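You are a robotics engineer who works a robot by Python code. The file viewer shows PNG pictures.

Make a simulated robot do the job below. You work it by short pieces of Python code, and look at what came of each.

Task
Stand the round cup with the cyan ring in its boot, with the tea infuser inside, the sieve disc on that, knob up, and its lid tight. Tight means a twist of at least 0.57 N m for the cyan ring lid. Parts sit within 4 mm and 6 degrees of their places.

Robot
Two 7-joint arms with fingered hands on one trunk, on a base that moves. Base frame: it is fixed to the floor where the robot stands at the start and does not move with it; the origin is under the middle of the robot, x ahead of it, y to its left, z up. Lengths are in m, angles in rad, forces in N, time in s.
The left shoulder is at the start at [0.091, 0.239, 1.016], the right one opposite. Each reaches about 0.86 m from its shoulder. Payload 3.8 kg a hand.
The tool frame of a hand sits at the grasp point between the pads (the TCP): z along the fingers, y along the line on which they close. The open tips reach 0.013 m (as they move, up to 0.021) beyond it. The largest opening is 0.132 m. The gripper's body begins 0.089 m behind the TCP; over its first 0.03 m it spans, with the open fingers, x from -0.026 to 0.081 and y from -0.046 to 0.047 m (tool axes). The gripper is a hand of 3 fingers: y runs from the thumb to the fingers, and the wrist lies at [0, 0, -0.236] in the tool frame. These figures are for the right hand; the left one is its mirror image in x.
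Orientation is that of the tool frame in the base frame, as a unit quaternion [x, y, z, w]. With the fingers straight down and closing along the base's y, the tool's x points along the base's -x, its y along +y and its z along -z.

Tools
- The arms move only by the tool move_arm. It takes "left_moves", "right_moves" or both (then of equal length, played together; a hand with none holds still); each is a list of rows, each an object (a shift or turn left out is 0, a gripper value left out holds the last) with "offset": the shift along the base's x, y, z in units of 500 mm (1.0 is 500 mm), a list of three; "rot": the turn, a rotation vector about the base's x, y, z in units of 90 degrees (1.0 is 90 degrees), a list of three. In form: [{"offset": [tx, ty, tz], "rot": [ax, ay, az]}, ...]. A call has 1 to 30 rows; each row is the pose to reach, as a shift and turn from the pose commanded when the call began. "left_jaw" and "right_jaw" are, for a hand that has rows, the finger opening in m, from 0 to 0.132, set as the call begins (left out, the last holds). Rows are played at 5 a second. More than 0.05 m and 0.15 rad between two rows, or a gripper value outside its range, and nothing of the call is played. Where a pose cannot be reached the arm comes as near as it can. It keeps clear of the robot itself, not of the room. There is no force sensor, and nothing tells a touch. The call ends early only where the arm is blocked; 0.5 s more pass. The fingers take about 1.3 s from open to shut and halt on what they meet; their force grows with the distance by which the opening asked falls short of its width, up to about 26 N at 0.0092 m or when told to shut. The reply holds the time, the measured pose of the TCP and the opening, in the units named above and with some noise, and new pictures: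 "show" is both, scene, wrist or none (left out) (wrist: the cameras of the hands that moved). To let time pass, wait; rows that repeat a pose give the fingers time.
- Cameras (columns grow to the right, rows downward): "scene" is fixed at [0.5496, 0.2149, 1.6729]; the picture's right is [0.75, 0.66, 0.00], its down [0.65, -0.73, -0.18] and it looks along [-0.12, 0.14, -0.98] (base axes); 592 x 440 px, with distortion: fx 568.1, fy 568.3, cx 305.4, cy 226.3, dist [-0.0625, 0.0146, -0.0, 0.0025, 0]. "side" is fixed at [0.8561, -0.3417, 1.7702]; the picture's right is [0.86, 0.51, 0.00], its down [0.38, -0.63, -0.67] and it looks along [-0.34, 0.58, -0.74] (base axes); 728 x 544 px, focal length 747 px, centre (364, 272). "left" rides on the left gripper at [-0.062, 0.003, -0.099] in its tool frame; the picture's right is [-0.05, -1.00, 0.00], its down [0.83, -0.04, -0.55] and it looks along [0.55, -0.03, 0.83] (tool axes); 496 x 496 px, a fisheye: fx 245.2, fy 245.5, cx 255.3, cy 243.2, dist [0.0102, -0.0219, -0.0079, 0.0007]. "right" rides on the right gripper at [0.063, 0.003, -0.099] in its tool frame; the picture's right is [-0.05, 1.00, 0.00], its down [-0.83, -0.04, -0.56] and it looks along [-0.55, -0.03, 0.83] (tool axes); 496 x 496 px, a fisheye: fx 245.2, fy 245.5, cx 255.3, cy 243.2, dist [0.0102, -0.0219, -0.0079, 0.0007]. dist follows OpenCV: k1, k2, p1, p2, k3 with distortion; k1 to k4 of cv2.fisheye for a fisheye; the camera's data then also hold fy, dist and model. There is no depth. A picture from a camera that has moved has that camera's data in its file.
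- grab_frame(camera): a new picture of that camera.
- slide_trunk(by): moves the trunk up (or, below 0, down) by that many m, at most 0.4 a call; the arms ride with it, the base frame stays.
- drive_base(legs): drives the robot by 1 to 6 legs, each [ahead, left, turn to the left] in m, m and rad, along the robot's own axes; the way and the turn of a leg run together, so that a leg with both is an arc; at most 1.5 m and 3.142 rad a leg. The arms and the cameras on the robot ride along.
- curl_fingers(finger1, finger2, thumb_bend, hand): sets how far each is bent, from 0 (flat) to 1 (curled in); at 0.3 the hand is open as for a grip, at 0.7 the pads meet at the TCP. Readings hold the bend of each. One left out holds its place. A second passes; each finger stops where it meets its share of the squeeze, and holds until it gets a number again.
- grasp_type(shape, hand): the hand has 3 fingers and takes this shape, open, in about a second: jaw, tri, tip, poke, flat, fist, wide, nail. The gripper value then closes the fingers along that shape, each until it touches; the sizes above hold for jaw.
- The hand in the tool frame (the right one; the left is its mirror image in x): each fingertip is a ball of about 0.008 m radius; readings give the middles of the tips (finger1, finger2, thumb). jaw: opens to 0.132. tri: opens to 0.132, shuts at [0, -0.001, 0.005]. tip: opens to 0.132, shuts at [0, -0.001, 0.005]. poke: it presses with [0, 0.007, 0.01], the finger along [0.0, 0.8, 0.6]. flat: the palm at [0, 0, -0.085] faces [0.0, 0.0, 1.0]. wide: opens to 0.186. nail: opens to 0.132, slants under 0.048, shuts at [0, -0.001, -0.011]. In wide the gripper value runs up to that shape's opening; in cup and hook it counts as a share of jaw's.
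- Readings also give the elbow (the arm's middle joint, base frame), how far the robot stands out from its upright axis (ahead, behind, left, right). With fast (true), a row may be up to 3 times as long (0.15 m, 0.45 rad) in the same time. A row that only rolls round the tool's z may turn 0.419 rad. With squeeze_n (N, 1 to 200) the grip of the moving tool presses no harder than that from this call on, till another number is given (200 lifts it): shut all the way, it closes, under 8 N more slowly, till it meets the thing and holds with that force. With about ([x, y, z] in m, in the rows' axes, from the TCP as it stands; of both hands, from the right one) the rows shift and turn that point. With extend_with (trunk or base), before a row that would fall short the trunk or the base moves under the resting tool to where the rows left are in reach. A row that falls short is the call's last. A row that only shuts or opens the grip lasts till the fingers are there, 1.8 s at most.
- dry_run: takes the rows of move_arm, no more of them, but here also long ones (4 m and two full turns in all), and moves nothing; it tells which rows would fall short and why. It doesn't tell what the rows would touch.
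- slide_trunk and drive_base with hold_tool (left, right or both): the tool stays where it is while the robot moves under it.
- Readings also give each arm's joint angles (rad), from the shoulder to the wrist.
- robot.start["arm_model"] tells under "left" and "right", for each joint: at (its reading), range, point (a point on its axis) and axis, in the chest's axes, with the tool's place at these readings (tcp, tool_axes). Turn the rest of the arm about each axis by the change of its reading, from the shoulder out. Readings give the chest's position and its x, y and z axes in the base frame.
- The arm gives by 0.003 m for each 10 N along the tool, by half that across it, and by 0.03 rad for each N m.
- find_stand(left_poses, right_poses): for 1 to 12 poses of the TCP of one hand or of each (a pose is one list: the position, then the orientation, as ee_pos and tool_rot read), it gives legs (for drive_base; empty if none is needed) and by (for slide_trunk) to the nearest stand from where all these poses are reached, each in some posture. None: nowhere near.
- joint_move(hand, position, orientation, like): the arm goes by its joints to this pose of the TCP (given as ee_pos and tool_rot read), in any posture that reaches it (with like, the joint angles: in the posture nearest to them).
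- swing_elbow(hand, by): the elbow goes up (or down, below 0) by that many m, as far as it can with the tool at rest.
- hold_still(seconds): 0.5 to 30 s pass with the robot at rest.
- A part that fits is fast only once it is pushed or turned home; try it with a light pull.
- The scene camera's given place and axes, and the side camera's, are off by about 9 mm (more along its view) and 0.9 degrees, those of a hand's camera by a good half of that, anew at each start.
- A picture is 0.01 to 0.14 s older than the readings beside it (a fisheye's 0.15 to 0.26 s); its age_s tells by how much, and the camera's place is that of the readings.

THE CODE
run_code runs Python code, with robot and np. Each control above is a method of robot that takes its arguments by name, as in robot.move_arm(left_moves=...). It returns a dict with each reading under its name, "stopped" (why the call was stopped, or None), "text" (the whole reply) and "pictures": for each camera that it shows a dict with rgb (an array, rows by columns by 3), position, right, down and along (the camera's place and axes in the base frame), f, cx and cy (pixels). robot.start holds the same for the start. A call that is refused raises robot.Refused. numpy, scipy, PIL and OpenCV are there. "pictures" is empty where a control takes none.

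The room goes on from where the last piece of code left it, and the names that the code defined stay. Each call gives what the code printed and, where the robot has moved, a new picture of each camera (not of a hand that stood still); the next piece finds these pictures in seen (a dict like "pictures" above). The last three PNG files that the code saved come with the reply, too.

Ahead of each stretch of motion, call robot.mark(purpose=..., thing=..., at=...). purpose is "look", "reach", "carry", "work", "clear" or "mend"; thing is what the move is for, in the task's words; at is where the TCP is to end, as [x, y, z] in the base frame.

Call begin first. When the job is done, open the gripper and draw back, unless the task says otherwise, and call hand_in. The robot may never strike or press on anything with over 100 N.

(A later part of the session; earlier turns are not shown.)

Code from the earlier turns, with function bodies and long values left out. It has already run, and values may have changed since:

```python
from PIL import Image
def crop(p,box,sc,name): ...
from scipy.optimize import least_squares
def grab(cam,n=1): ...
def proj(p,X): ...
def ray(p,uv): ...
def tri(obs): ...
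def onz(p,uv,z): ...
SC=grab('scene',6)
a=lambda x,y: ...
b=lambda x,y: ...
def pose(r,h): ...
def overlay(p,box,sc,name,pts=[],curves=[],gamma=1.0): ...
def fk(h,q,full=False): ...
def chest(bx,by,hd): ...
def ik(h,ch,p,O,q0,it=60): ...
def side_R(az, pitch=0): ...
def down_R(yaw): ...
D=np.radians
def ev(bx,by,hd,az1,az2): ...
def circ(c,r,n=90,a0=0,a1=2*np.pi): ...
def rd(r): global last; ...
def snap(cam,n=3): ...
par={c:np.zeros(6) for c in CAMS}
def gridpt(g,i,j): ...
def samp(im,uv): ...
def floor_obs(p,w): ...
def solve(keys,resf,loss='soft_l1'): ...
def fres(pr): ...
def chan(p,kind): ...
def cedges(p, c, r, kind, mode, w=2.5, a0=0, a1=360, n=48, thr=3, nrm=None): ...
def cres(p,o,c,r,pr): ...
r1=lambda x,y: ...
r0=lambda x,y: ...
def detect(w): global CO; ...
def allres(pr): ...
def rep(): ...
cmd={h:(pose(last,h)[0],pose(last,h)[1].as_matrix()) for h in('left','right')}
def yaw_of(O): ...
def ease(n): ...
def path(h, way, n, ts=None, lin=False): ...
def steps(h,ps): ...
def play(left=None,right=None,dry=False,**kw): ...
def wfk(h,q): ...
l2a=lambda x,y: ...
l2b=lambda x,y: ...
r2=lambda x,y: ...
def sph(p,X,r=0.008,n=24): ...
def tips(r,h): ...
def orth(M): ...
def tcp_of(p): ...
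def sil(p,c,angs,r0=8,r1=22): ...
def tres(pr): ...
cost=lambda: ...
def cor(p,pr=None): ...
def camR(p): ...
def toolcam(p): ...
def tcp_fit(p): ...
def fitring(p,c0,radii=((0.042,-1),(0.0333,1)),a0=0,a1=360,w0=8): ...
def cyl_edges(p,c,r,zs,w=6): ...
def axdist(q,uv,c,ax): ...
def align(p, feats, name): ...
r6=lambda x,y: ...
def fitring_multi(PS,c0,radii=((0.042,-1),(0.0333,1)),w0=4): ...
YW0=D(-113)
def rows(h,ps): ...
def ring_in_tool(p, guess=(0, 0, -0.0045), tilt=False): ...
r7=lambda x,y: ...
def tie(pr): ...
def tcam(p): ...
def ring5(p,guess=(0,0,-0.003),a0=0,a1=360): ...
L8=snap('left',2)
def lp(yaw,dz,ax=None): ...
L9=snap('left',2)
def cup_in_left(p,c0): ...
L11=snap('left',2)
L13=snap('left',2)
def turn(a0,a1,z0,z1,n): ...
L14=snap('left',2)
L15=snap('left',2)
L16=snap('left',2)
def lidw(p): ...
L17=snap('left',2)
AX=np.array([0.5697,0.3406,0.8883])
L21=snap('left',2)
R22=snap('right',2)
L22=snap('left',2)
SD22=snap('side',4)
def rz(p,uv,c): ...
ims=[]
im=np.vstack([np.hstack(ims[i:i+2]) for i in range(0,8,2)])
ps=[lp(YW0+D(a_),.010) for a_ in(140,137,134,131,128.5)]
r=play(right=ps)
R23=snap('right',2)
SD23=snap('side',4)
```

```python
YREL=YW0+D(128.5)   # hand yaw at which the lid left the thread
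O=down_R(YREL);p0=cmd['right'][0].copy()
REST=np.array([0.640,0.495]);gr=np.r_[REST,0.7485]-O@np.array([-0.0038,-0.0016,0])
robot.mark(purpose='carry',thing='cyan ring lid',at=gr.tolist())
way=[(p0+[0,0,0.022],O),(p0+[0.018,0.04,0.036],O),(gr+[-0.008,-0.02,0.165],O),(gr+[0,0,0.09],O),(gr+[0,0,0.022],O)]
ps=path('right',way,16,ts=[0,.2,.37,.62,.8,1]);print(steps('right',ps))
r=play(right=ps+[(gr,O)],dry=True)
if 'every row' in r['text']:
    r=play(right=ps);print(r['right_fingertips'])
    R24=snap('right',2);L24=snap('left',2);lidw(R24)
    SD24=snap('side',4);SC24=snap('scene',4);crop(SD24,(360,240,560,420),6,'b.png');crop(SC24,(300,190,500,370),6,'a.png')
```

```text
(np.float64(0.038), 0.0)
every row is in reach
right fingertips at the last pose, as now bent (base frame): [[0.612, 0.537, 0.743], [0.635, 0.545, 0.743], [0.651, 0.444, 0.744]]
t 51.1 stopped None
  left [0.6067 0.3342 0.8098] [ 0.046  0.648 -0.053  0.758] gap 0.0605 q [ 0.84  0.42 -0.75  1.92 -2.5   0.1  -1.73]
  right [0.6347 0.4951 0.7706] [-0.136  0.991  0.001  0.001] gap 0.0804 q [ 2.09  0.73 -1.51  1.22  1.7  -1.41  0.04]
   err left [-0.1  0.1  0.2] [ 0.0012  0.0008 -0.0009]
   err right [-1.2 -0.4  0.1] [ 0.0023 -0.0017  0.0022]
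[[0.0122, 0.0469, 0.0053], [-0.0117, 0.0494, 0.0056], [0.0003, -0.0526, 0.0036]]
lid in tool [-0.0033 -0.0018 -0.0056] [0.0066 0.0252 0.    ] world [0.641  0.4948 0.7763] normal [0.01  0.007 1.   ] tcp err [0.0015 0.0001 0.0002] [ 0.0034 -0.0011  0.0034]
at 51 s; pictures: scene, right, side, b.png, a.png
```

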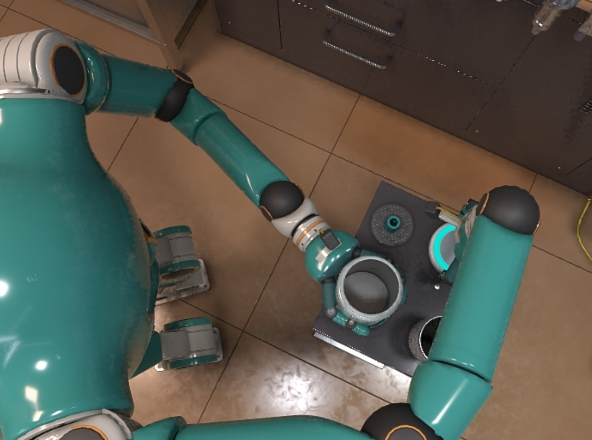

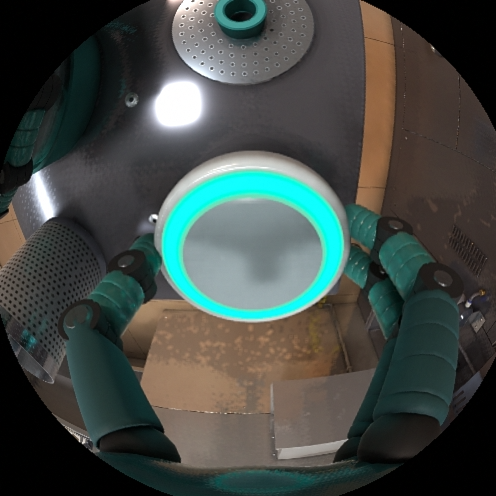

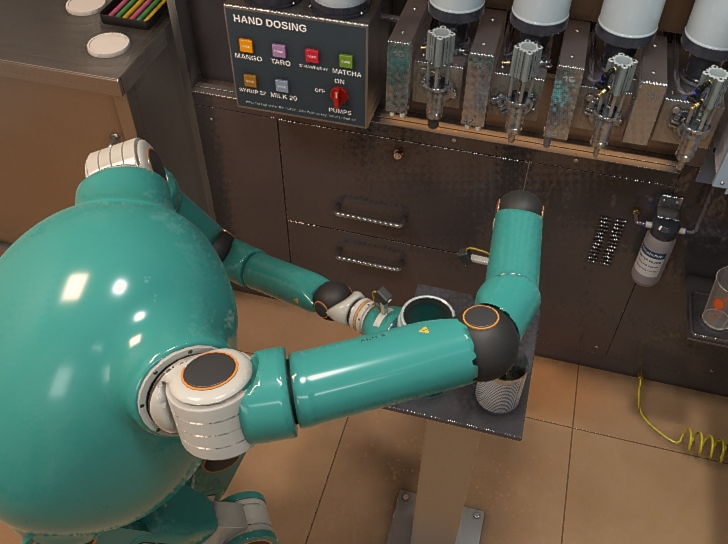

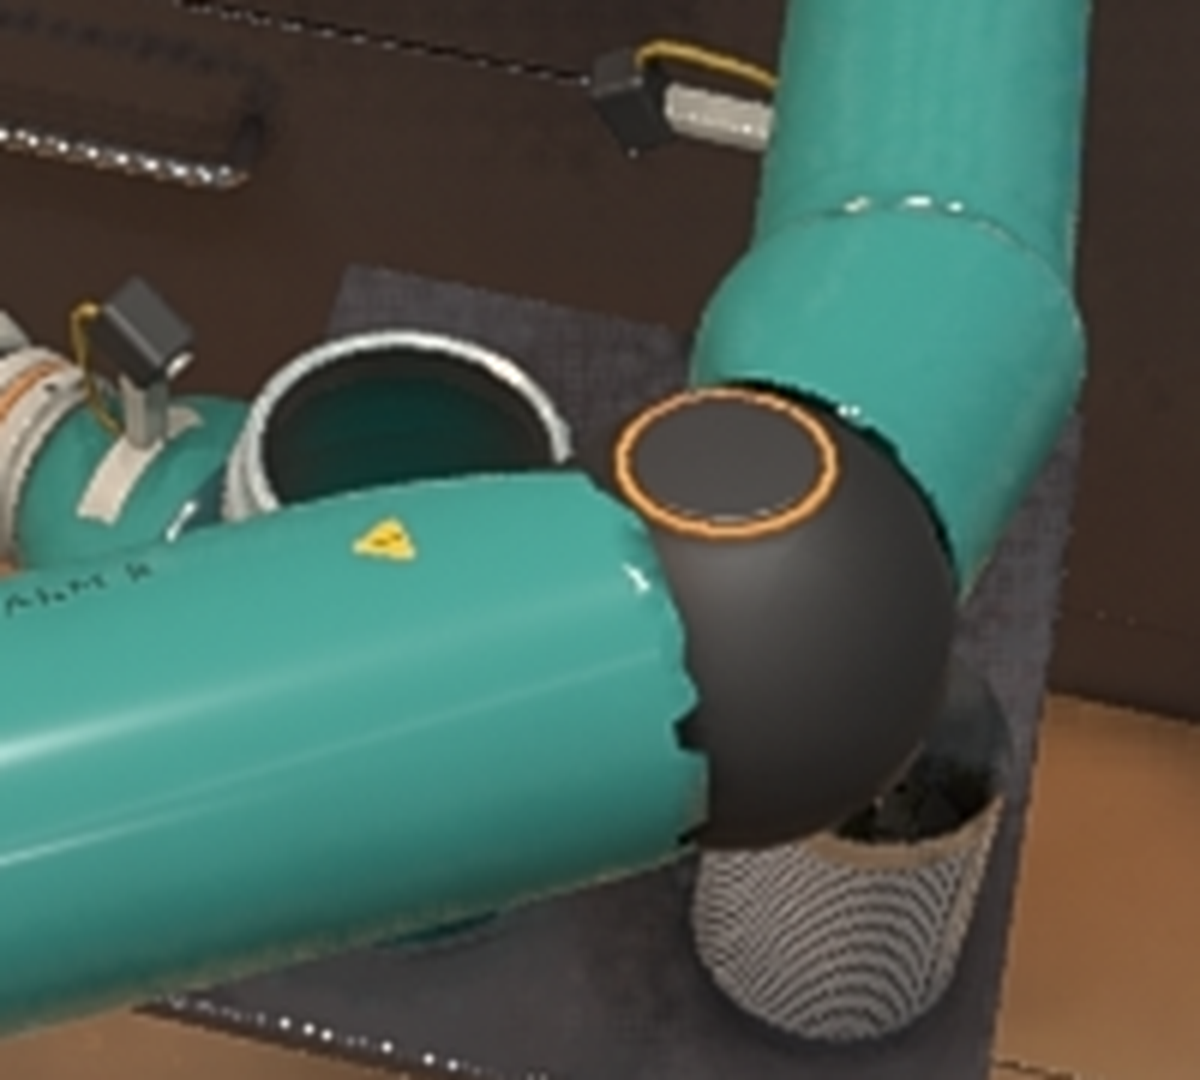

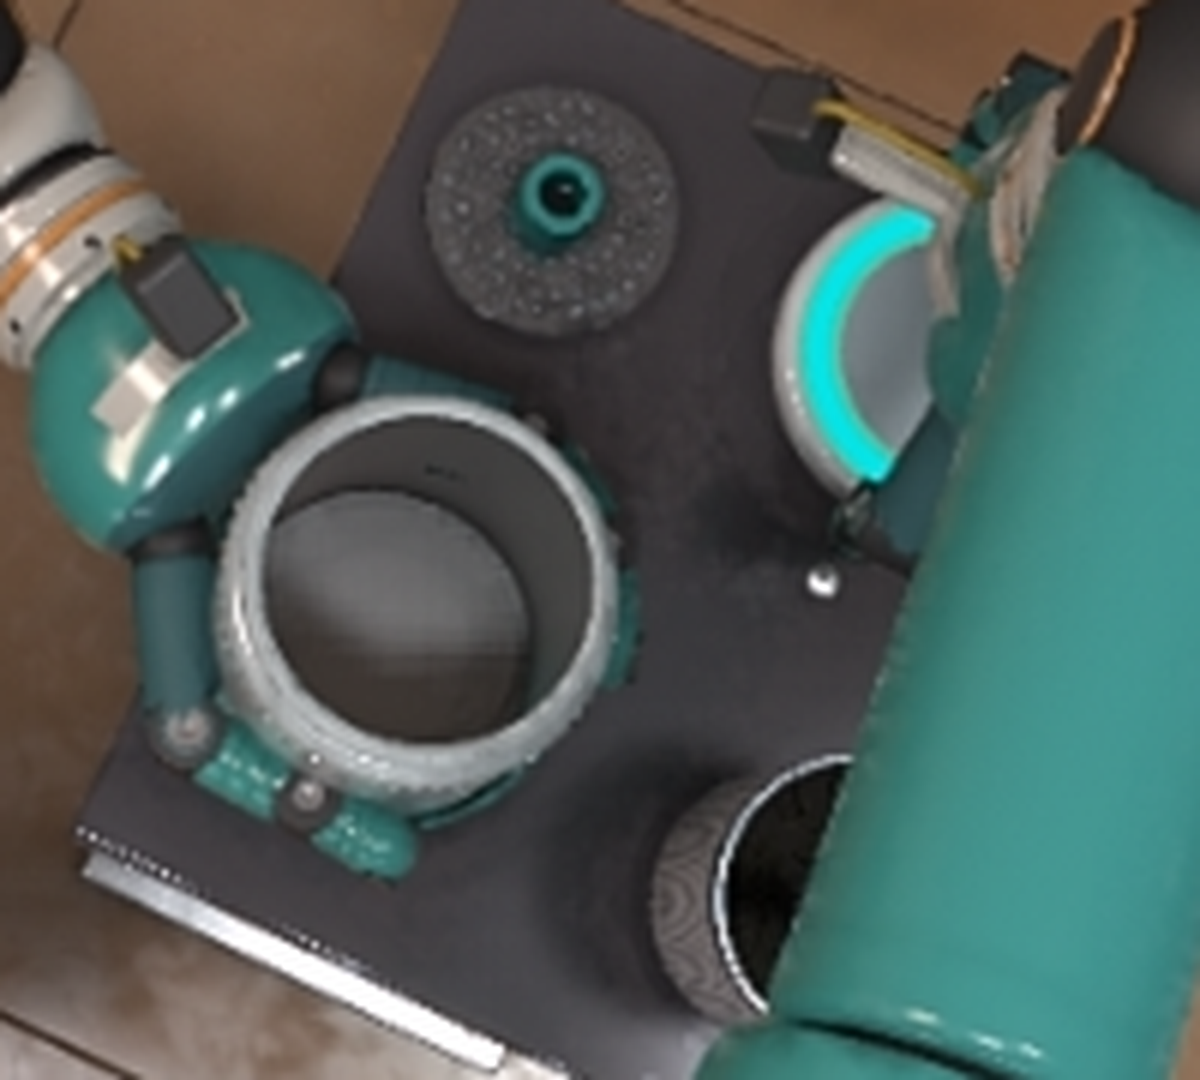

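```python
overlay(cor(R24),(100,0,340,240),5,'a.png',[par['s1'],par['s2'],par['kn']],[circ([par['kn'][0],par['kn'][1],0.7355],.035)])
robot.mark(purpose='carry',thing='cyan ring lid',at=gr.tolist())
r=play(right=[(gr+[0,0,z],O) for z in(0.014,0.007,0.002,-0.0005)])
R25=snap('right',1);lidw(R25)
```

```text
t 52.1 stopped None
  left [0.6069 0.3341 0.8097] [ 0.046  0.649 -0.053  0.757] gap 0.0605 q [ 0.84  0.42 -0.75  1.92 -2.5   0.1  -1.73]
  right [0.6373 0.4951 0.7475] [-0.136  0.991  0.001  0.001] gap 0.0804 q [ 2.05  0.72 -1.52  1.21  1.68 -1.38  0.04]
   err left [ 0.1 -0.   0.1] [ 0.0014  0.0037 -0.0009]
   err right [ 1.4 -0.4 -0.5] [ 0.0023 -0.0017  0.0022]
lid in tool [-0.0033 -0.0018 -0.0056] [0.007  0.0252 0.    ] world [0.6416 0.4952 0.7528] normal [0.01  0.008 1.   ] tcp err [ 0.002   0.0005 -0.0008] [ 0.0028 -0.0008  0.0051]
at 52 s; pictures: scene, right, side, a.png
```

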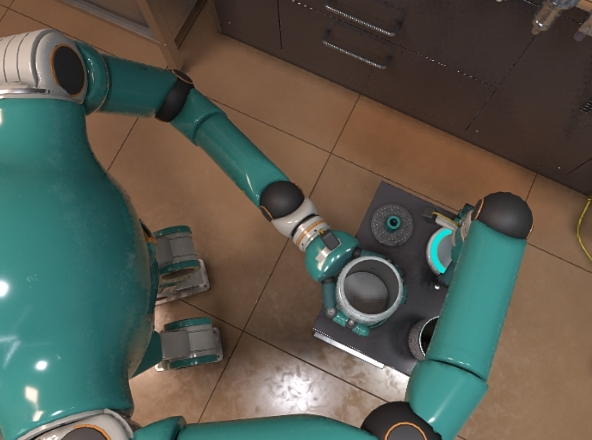

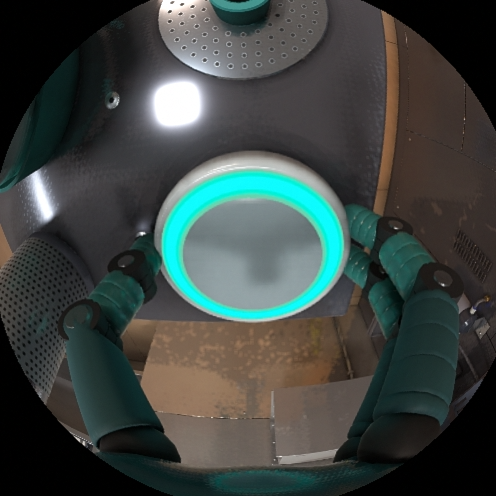

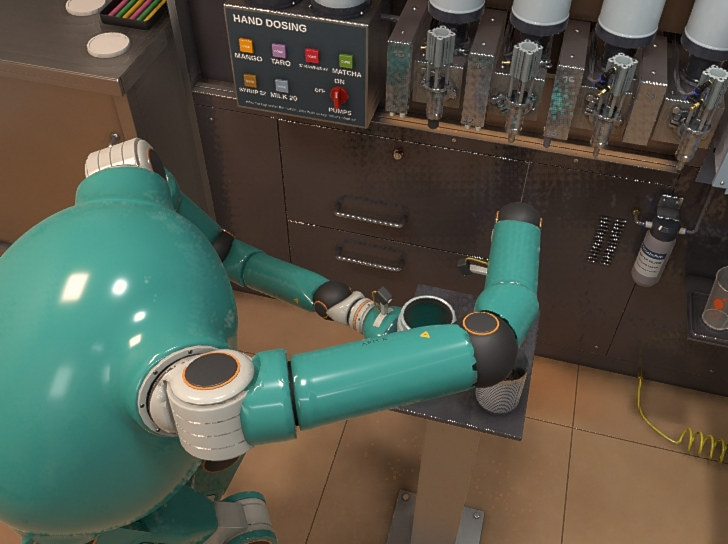

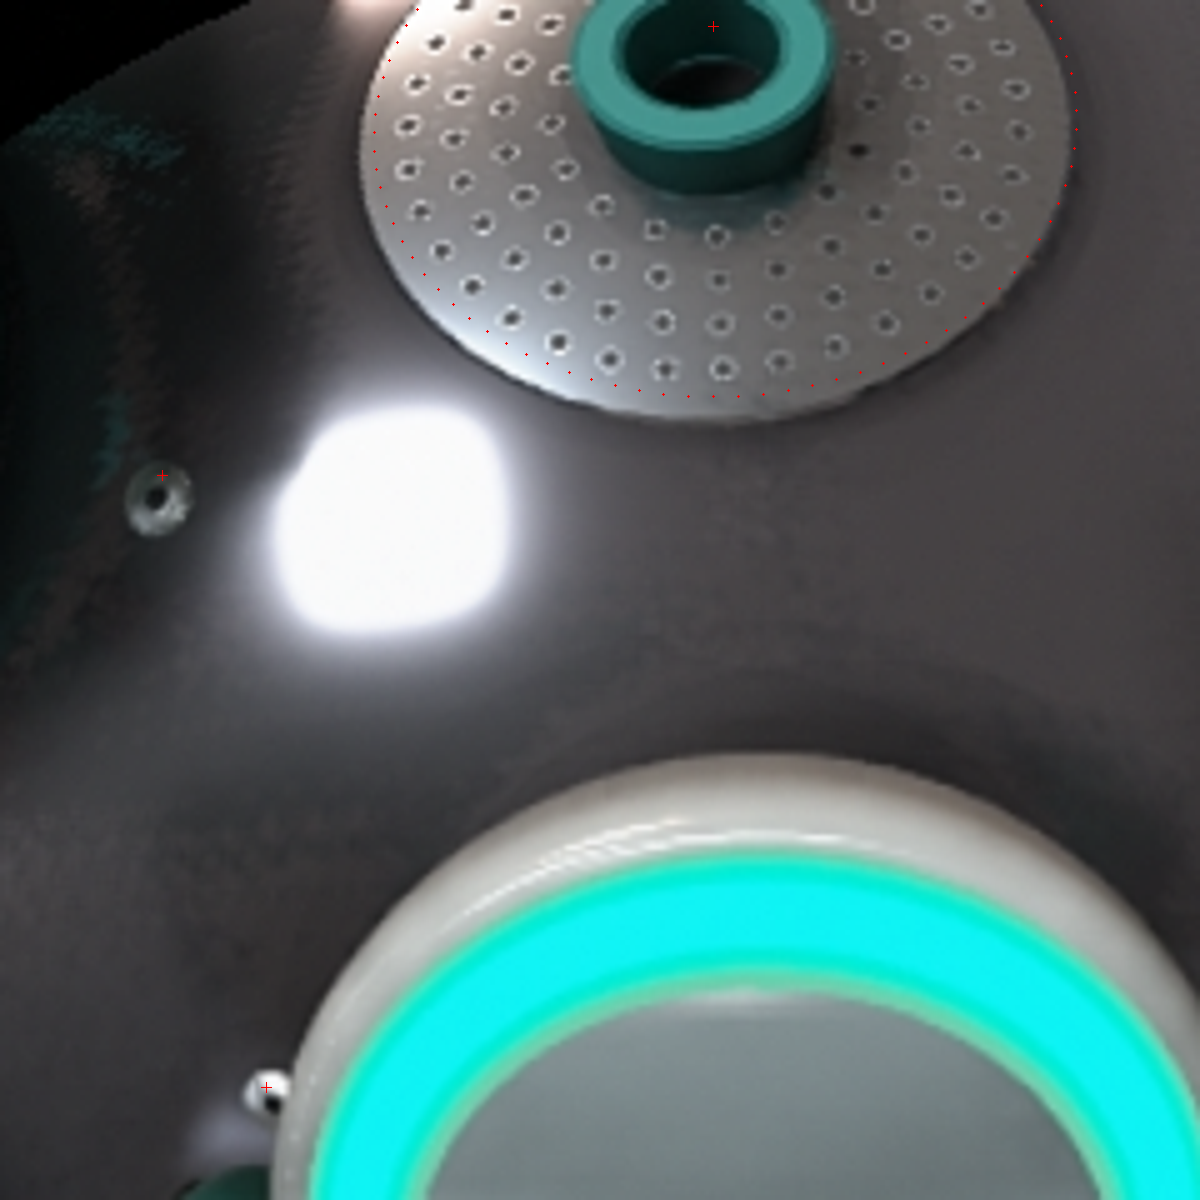

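```python
SC25=snap('scene',8);SD25=snap('side',8)
def fitc(obsdef,c0,r0,fix=None,ws=(4,2)):
    x=np.r_[c0,r0].astype(float)
    for w in ws:
        E=[(p,cedges(p,x[:3],x[3],kind,mode,w,a0,a1)) for p,kind,mode,a0,a1 in obsdef]
        free=[i for i in range(4) if not(fix and i in fix)]
        def f(y):
            z=x.copy();z[free]=y;return np.concatenate([cres(p,o,z[:3],z[3],par) for p,o in E])
        s=least_squares(f,x[free],loss='soft_l1',f_scale=.3,x_scale=.001);x[free]=s.x
    return x,np.median(np.abs(s.fun)).round(2)
mouth,e=fitc([(SC25,'gray',1,0,360),(SD25,'gray',1,50,200)],[0.570,0.340,0.885],0.0385);print('mouth',mouth,e)
mo,e=fitc([(SC25,'gray',-1,20,170),(SD25,'gray',-1,50,170)],mouth[:3],0.0425,fix=[0,1,2],ws=(2,2));print('neck outer',mo,e)
fl,e=fitc([(SC25,'gray',-1,40,170)],[mouth[0],mouth[1],0.745],mouth[3],fix=[0,1]);print('floor',fl,e)
fl2,e=fitc([(SC25,'gray',-1,40,170)],[mouth[0],mouth[1],0.745],mouth[3],fix=[3]);print('floor',fl2,e)
overlay(cor(SC25),(325,245,415,335),12,'a.png',[],[circ(mouth,mouth[3],40),circ(fl,fl[3],40)],gamma=.7)
overlay(cor(SD25),(385,285,470,335),12,'b.png',[],[circ(mouth,mouth[3],40)],gamma=.7)
```

```text
mouth [0.56841873 0.34049233 0.88162673 0.03835611] 0.08
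neck outer [0.56841873 0.34049233 0.88162673 0.04304589] 0.1
floor [0.56841873 0.34049233 0.76693583 0.0359521 ] 0.39
floor [0.57008972 0.33136748 0.80531805 0.03835611] 0.07
at 52 s; pictures: a.png, b.png
```

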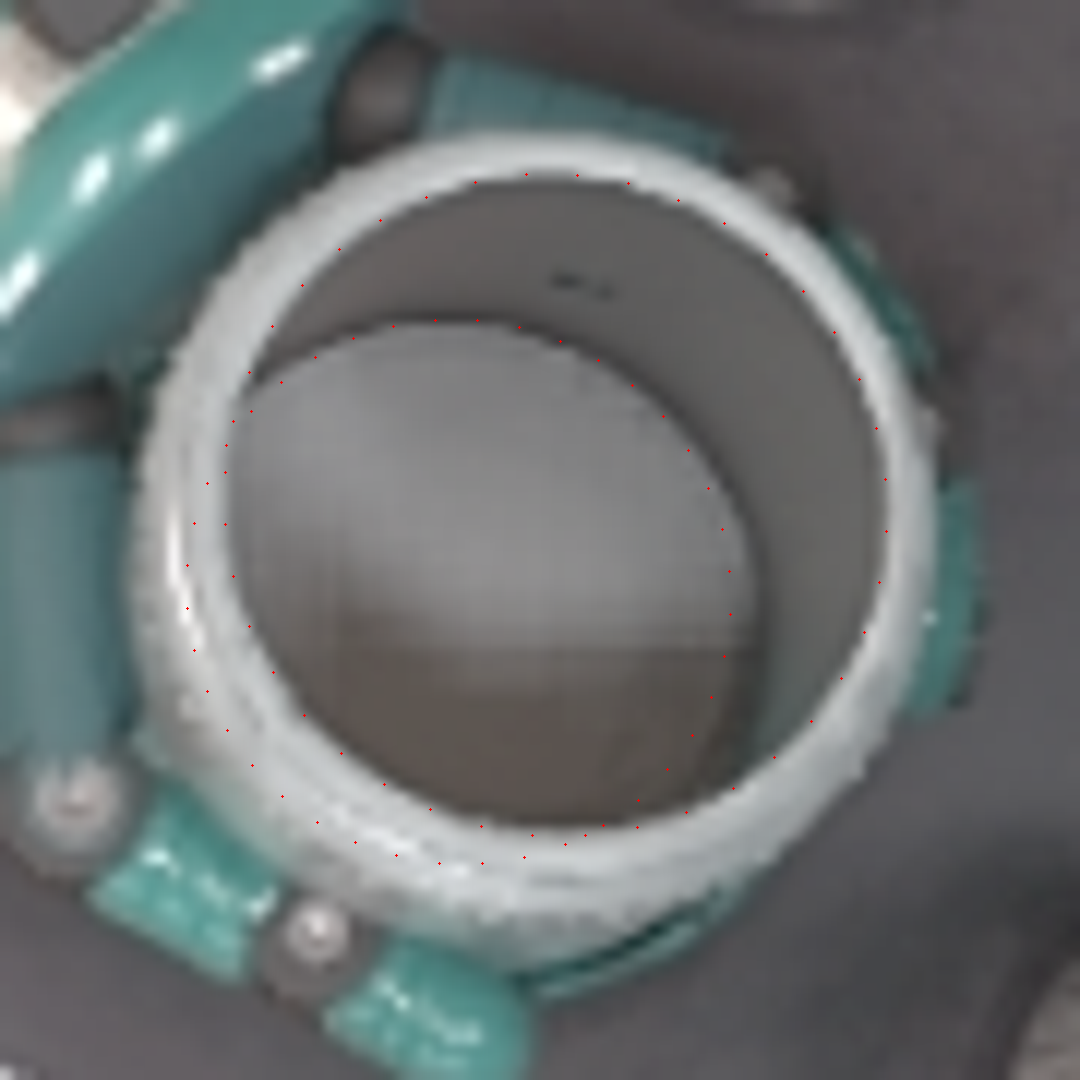

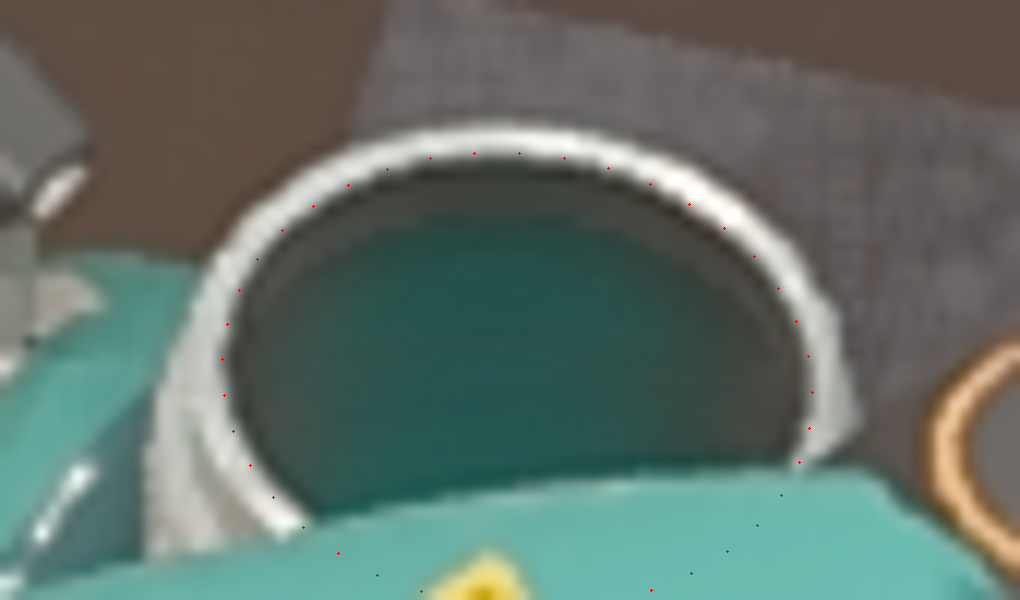

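```python
LID_DOWN_YAW=YREL;lid_rest_cmd=cmd['right'][0]+cmd['right'][1]@np.array([-0.004,-0.0015,0]);print(lid_rest_cmd)
rod=par['rod'].copy();YI=D(80);OI=down_R(YI)
RIN=np.array([0,0.003,0])  # a thin rod nests between the two fingers
hov=np.r_[rod[:2],0.897]-OI@RIN
p0=cmd['right'][0].copy();O=cmd['right'][1]
robot.mark(purpose='reach',thing='tea infuser',at=[hov[0],hov[1],0.864])
ps=[(p0,O),(p0+[0,0,.001],O)]+path('right',[(p0+[0,0,0.04],down_R(D(20))),((0.655,0.465,0.875),down_R(D(42))),((0.688,0.385,0.905),down_R(D(70))),(hov,OI)],14,ts=[0,.2,.5,.8,1])+[(hov,OI)]
print(steps('right',ps))
r=play(right=ps,dry=True)
if 'every row' in r['text']:
    r=play(right=ps,right_jaw=0.108)
    R26=snap('right',3)
    overlay(cor(R26),(60,40,460,340),3,'a.png',[rod,par['s2']],[circ(mouth,mouth[3],60),circ([rod[0],rod[1],0.835],.0355,60)])
```

```text
[0.640166   0.49514981 0.748     ]
(np.float64(0.033), 0.148)
every row is in reach
right fingertips at the last pose, as now bent (base frame): [[0.654, 0.352, 0.892], [0.657, 0.376, 0.892], [0.755, 0.347, 0.893]]
t 56.7 stopped None
  left [0.6068 0.3341 0.8097] [ 0.047  0.65  -0.053  0.757] gap 0.0605 q [ 0.84  0.42 -0.74  1.93 -2.48  0.12 -1.75]
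  right [0.7026 0.3562 0.8958] [-0.645  0.765  0.002  0.001] gap 0.1065 q [ 2.19  1.25 -1.37  1.7   1.82 -1.63 -1.08]
   err left [-0.  -0.   0.1] [ 0.003   0.0051 -0.0021]
   err right [ 0.5 -0.3 -1.2] [0.0043 0.001  0.0047]
at 57 s; pictures: scene, right, side, a.png
```

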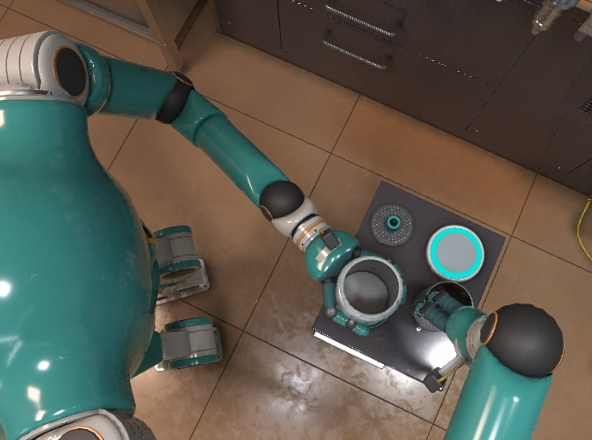

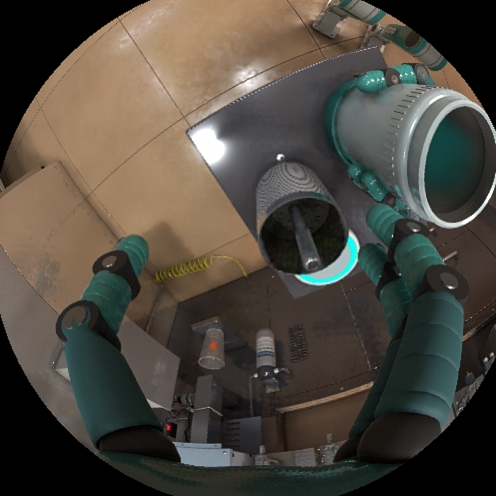

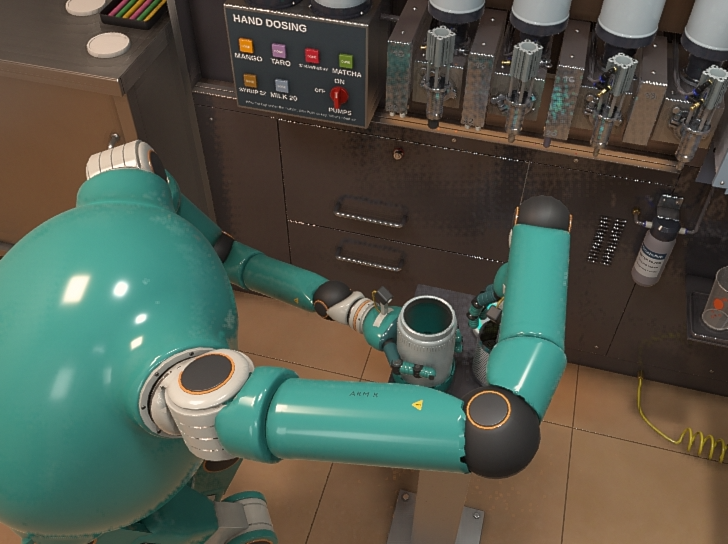

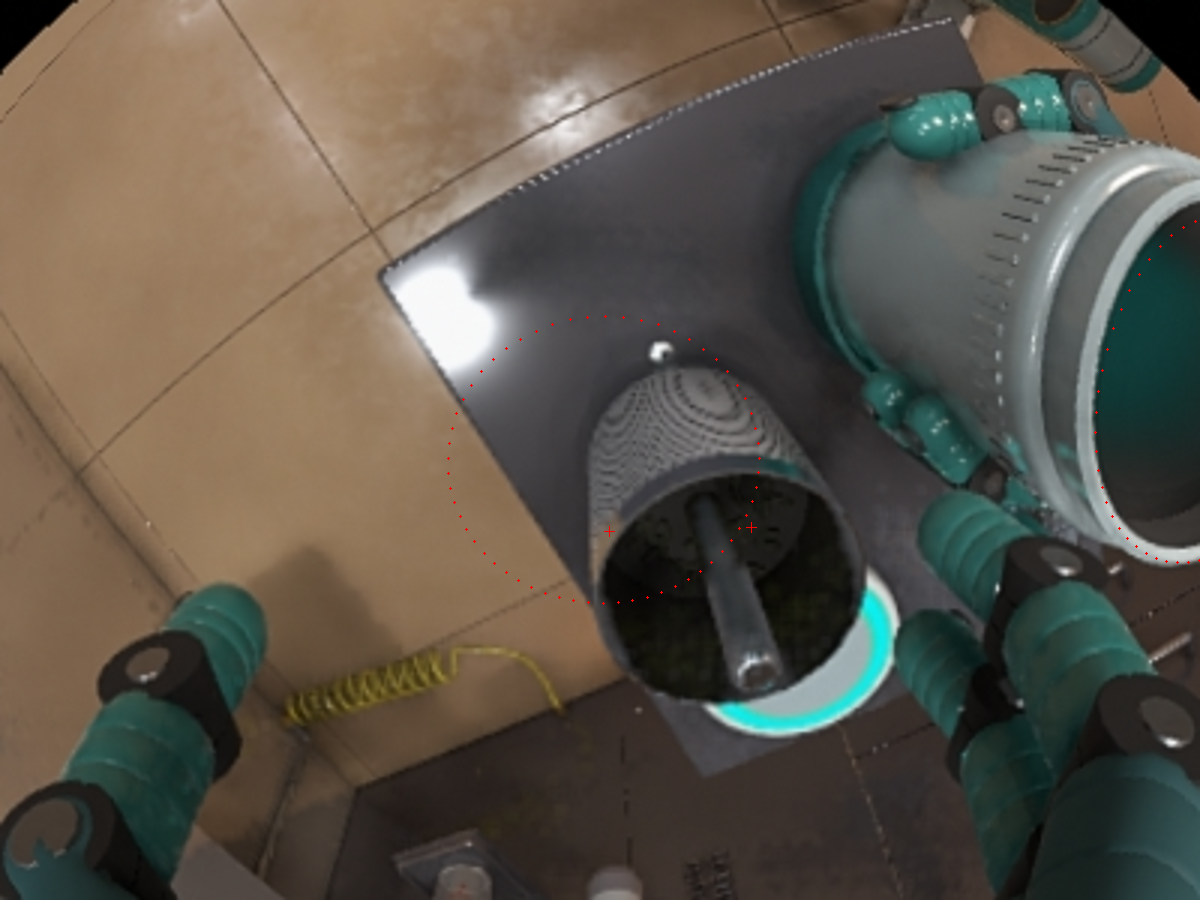

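```python
SC26=snap('scene',6);SD26=snap('side',6)
overlay(cor(SC26),(340,190,510,380),7,'a.png',[],[circ([0.6402,0.4951,0.752],.042,40),circ(par['knob'],.0083,12)],gamma=.7)
overlay(cor(R26),(240,140,380,300),8,'b.png',[],[circ([0.6402,0.4951,0.752],.042,40)],gamma=.6)
overlay(cor(SD26),(440,270,530,400),8,'c.png',gamma=.7)
```

```text
at 57 s; pictures: a.png, b.png, c.png
```

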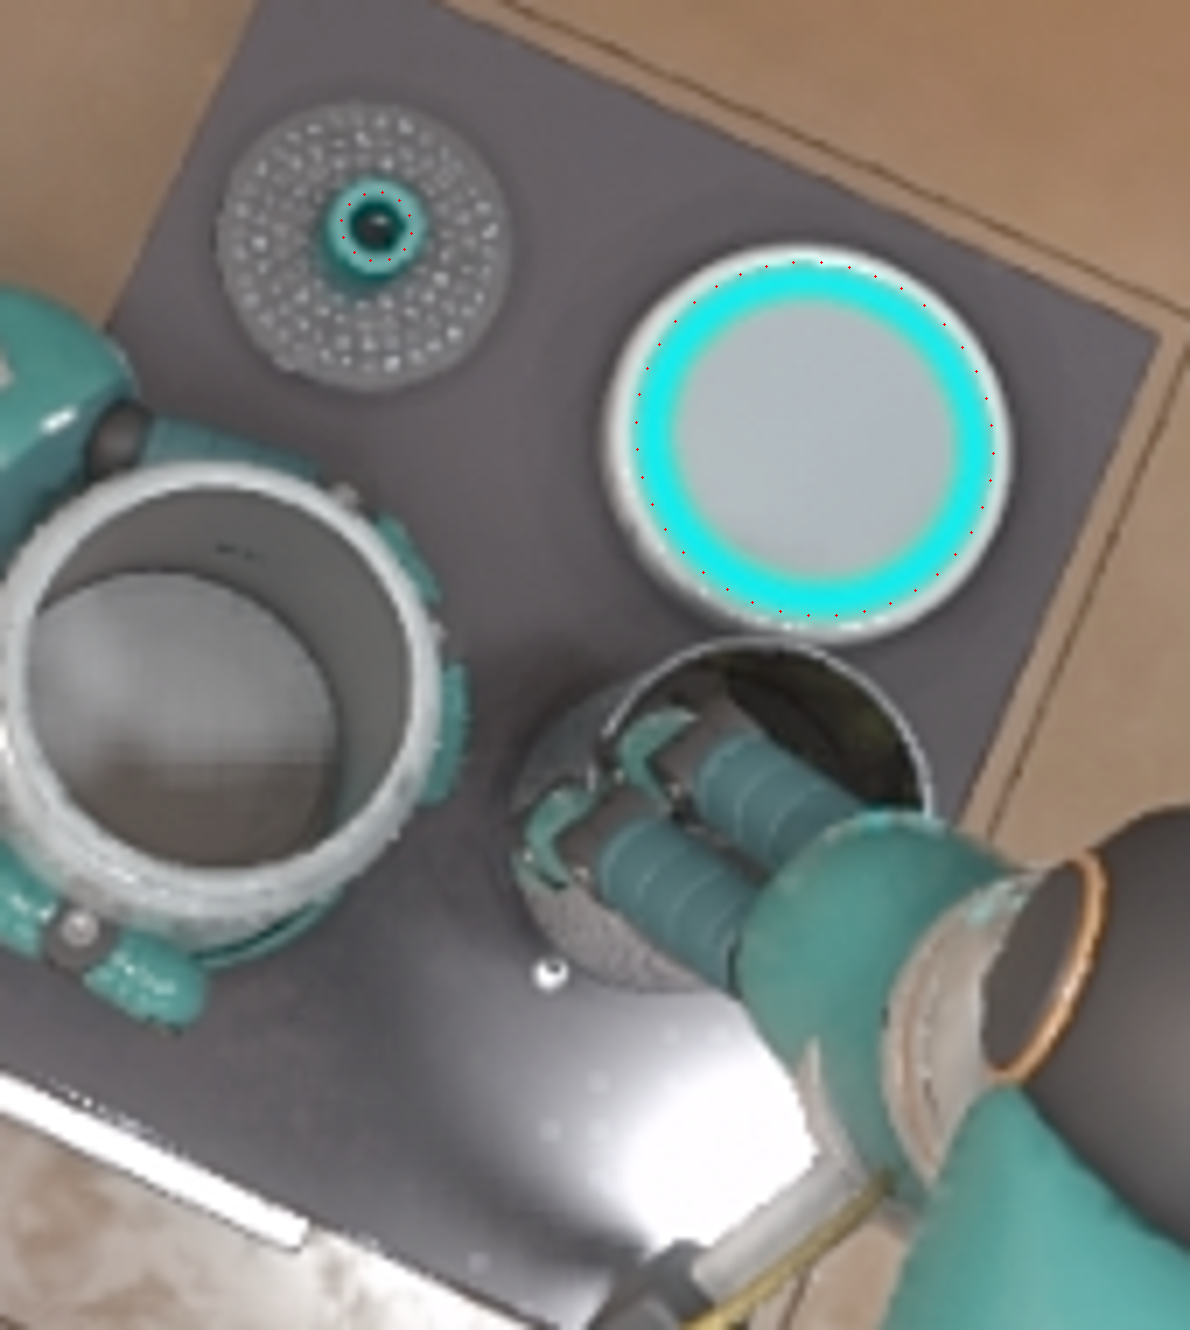

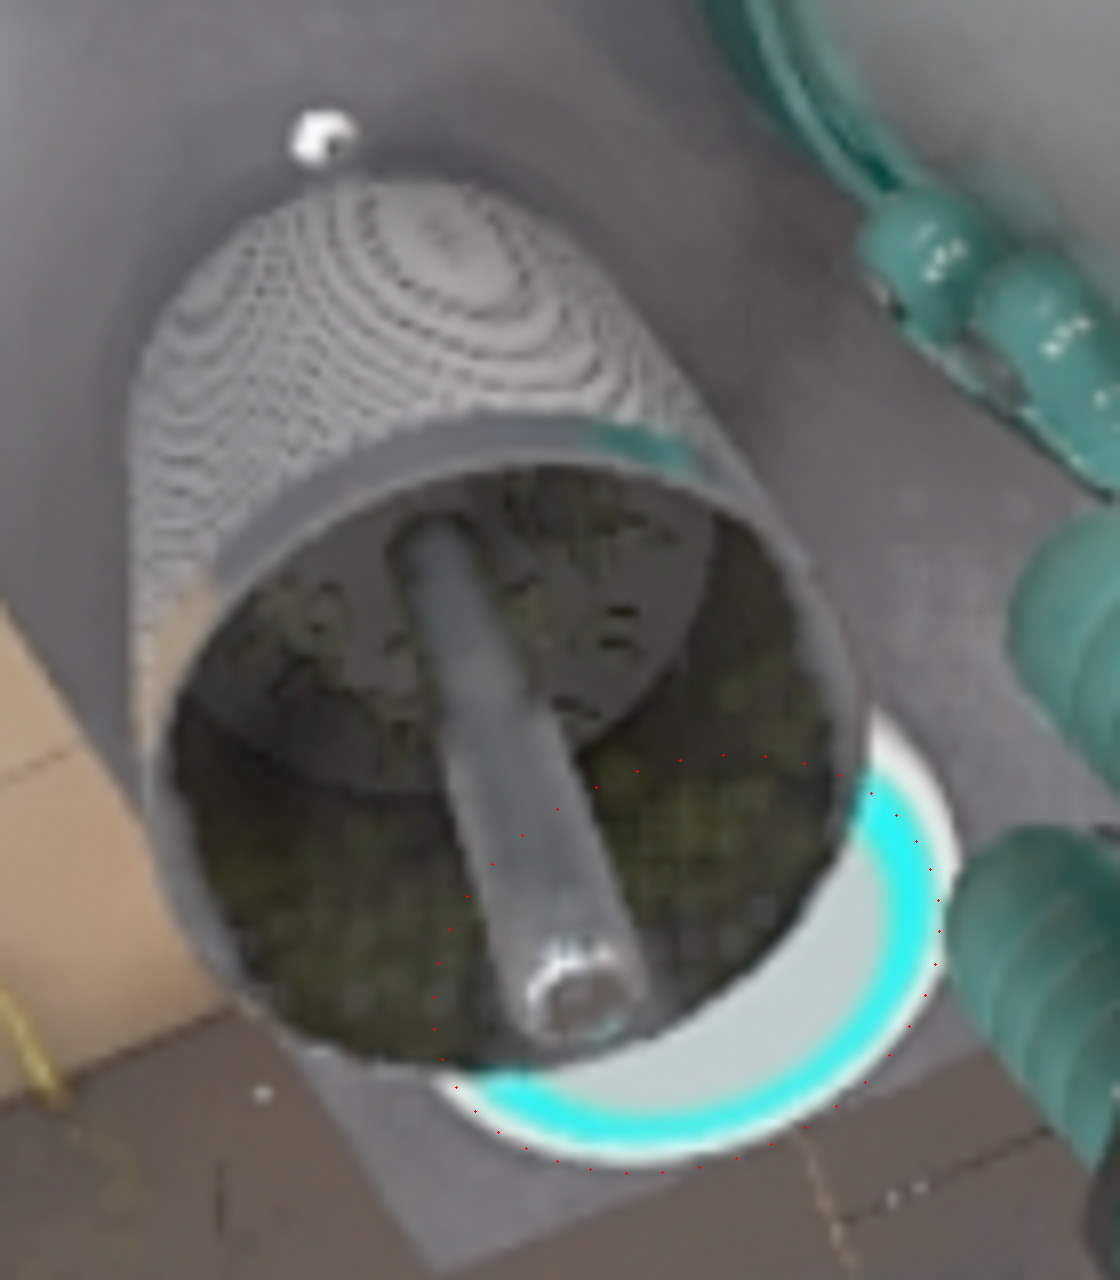

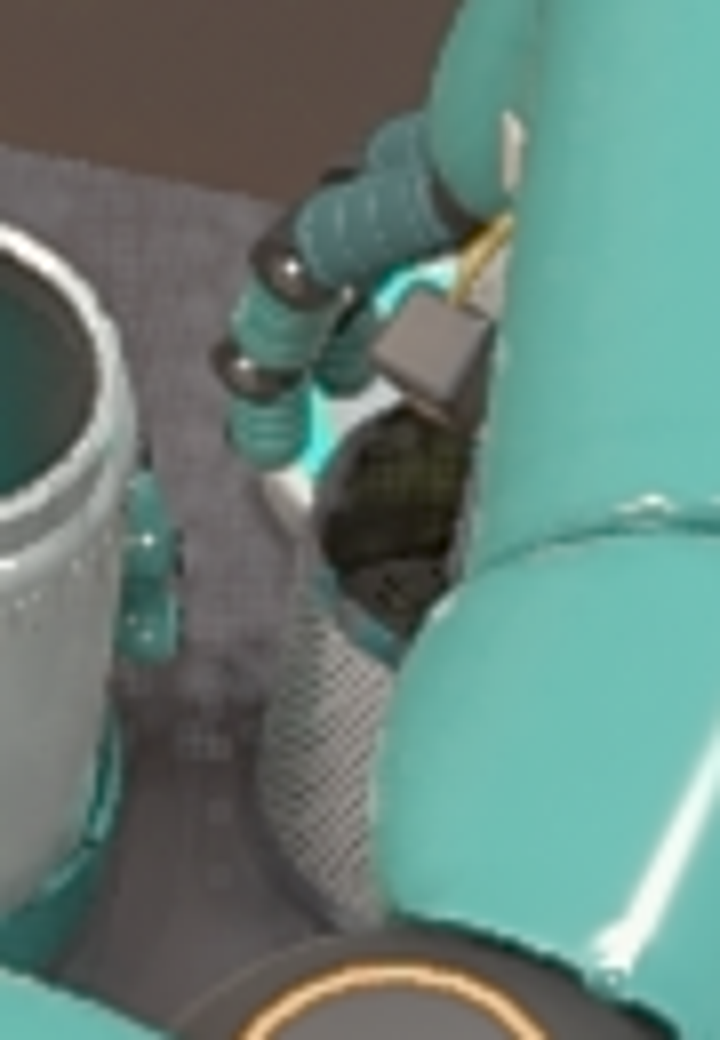

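```python
sc=lambda x,y:np.array((340+x/7-.5,190+y/7-.5));rr=lambda x,y:np.array((240+x/8-.5,140+y/8-.5))
def fitpts(p,uvs,z,r=None):
    X=onz(cor(p),uvs,z)
    s=least_squares(lambda x:np.linalg.norm(X[:,:2]-x[:2],axis=1)-(x[2] if r is None else r),np.r_[X[:,:2].mean(0),.035],x_scale=.001);return s.x.round(4)
print('scene rim',fitpts(SC26,[sc(*u) for u in((610,738),(660,672),(770,638),(860,672),(915,740),(930,805))],0.835))
print('orig rim',fitpts(SC,[a(*u) for u in((599,853),(720,731),(845,853),(721,976),(635,768),(808,765))],0.835))
print('right rim',fitpts(R26,[rr(*u) for u in((157,790),(225,595),(380,480),(540,455),(720,500),(850,690),(820,885),(620,1035),(400,1070),(230,1000))],0.835))
print('rod top',onz(cor(R26),rr(580,998),0.8646), 'tcp',tcp_fit(R26)[0],cmd['right'][0])
print('lid',fitring(SC26,[0.6402,0.4951,0.752],w0=3))
align(R26,[(par['c3'],np.array((60+381/3-.5,40+277/3-.5))),(par['c2'],rr(440,1272))],'R26')
print('right rim',fitpts(R26,[rr(*u) for u in((157,790),(225,595),(380,480),(540,455),(720,500),(850,690),(820,885),(620,1035),(400,1070),(230,1000))],0.835))
print('rod top',onz(cor(R26),rr(580,998),0.8646), 'tcp',tcp_fit(R26)[0])
print('mouth',fitc([(R26,'gray',1,0,360),(SC26,'gray',1,0,360),(SD26,'gray',1,0,360)],mouth[:3],mouth[3]))
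```

```text
scene rim [0.6724 0.4026 0.0348]
orig rim [0.6995 0.3577 0.0354]
right rim [0.6746 0.397  0.0346]
rod top [[0.67383703 0.39824948 0.8646    ]] tcp [0.70336728 0.35652679 0.8957545 ] [0.70207353 0.35646861 0.897     ]
lid (array([0.6402444 , 0.49454358, 0.75208393]), np.float64(0.10334089594999535))
R26 111 [ 0.0012  0.0011 -0.001  -0.0017 -0.0056  0.0148]
right rim [0.6745 0.3995 0.035 ]
rod top [[0.67382772 0.40095118 0.8646    ]] tcp [0.7030283  0.35720654 0.89730598]
mouth (array([0.56824738, 0.34021079, 0.88258463, 0.03825366]), np.float64(0.2))
at 57 s; pictures: none, as the robot has not moved
```

```python
rod=np.array([0.6728,0.4012,0.8646])
YI=D(90);OI=down_R(YI);hov=np.r_[rod[:2],0.884]-OI@RIN
robot.mark(purpose='reach',thing='tea infuser',at=[hov[0],hov[1],0.865])
ps=path('right',[(hov+[0.003,-0.005,0.008],down_R(D(88))),(hov,OI)],6,ts=[0,.8,1])+[(hov,OI)]
r=play(right=ps,right_jaw=0.036);print(r['right_fingertips'])
R27=snap('right',3);SD27=snap('side',4);SC27=snap('scene',4)
q=cor(R27);overlay(q,(150,110,370,330),5,'a.png',[rod],[circ([rod[0],rod[1],0.835],.035,60)]+[sph(q,X) for X in tips(last,'right')],gamma=.7)
overlay(cor(SD27),(420,230,540,400),7,'b.png',gamma=.7)
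```

```text
t 58.6 stopped None
  left [0.6068 0.3341 0.8097] [ 0.047  0.65  -0.053  0.757] gap 0.0605 q [ 0.84  0.42 -0.74  1.93 -2.48  0.12 -1.75]
  right [0.6756 0.401  0.8819] [-0.707  0.708 -0.001  0.001] gap 0.0341 q [ 2.17  1.09 -1.36  1.58  1.78 -1.62 -1.21]
   err left [-0.  -0.   0.1] [ 0.003   0.0051 -0.0021]
   err right [-0.2 -0.2 -2.1] [-0.     -0.0028 -0.0014]
[[0.0125, 0.0212, 0.0044], [-0.0127, 0.0209, 0.0038], [0.0002, -0.024, 0.0027]]
at 59 s; pictures: scene, right, side, a.png, b.png
```

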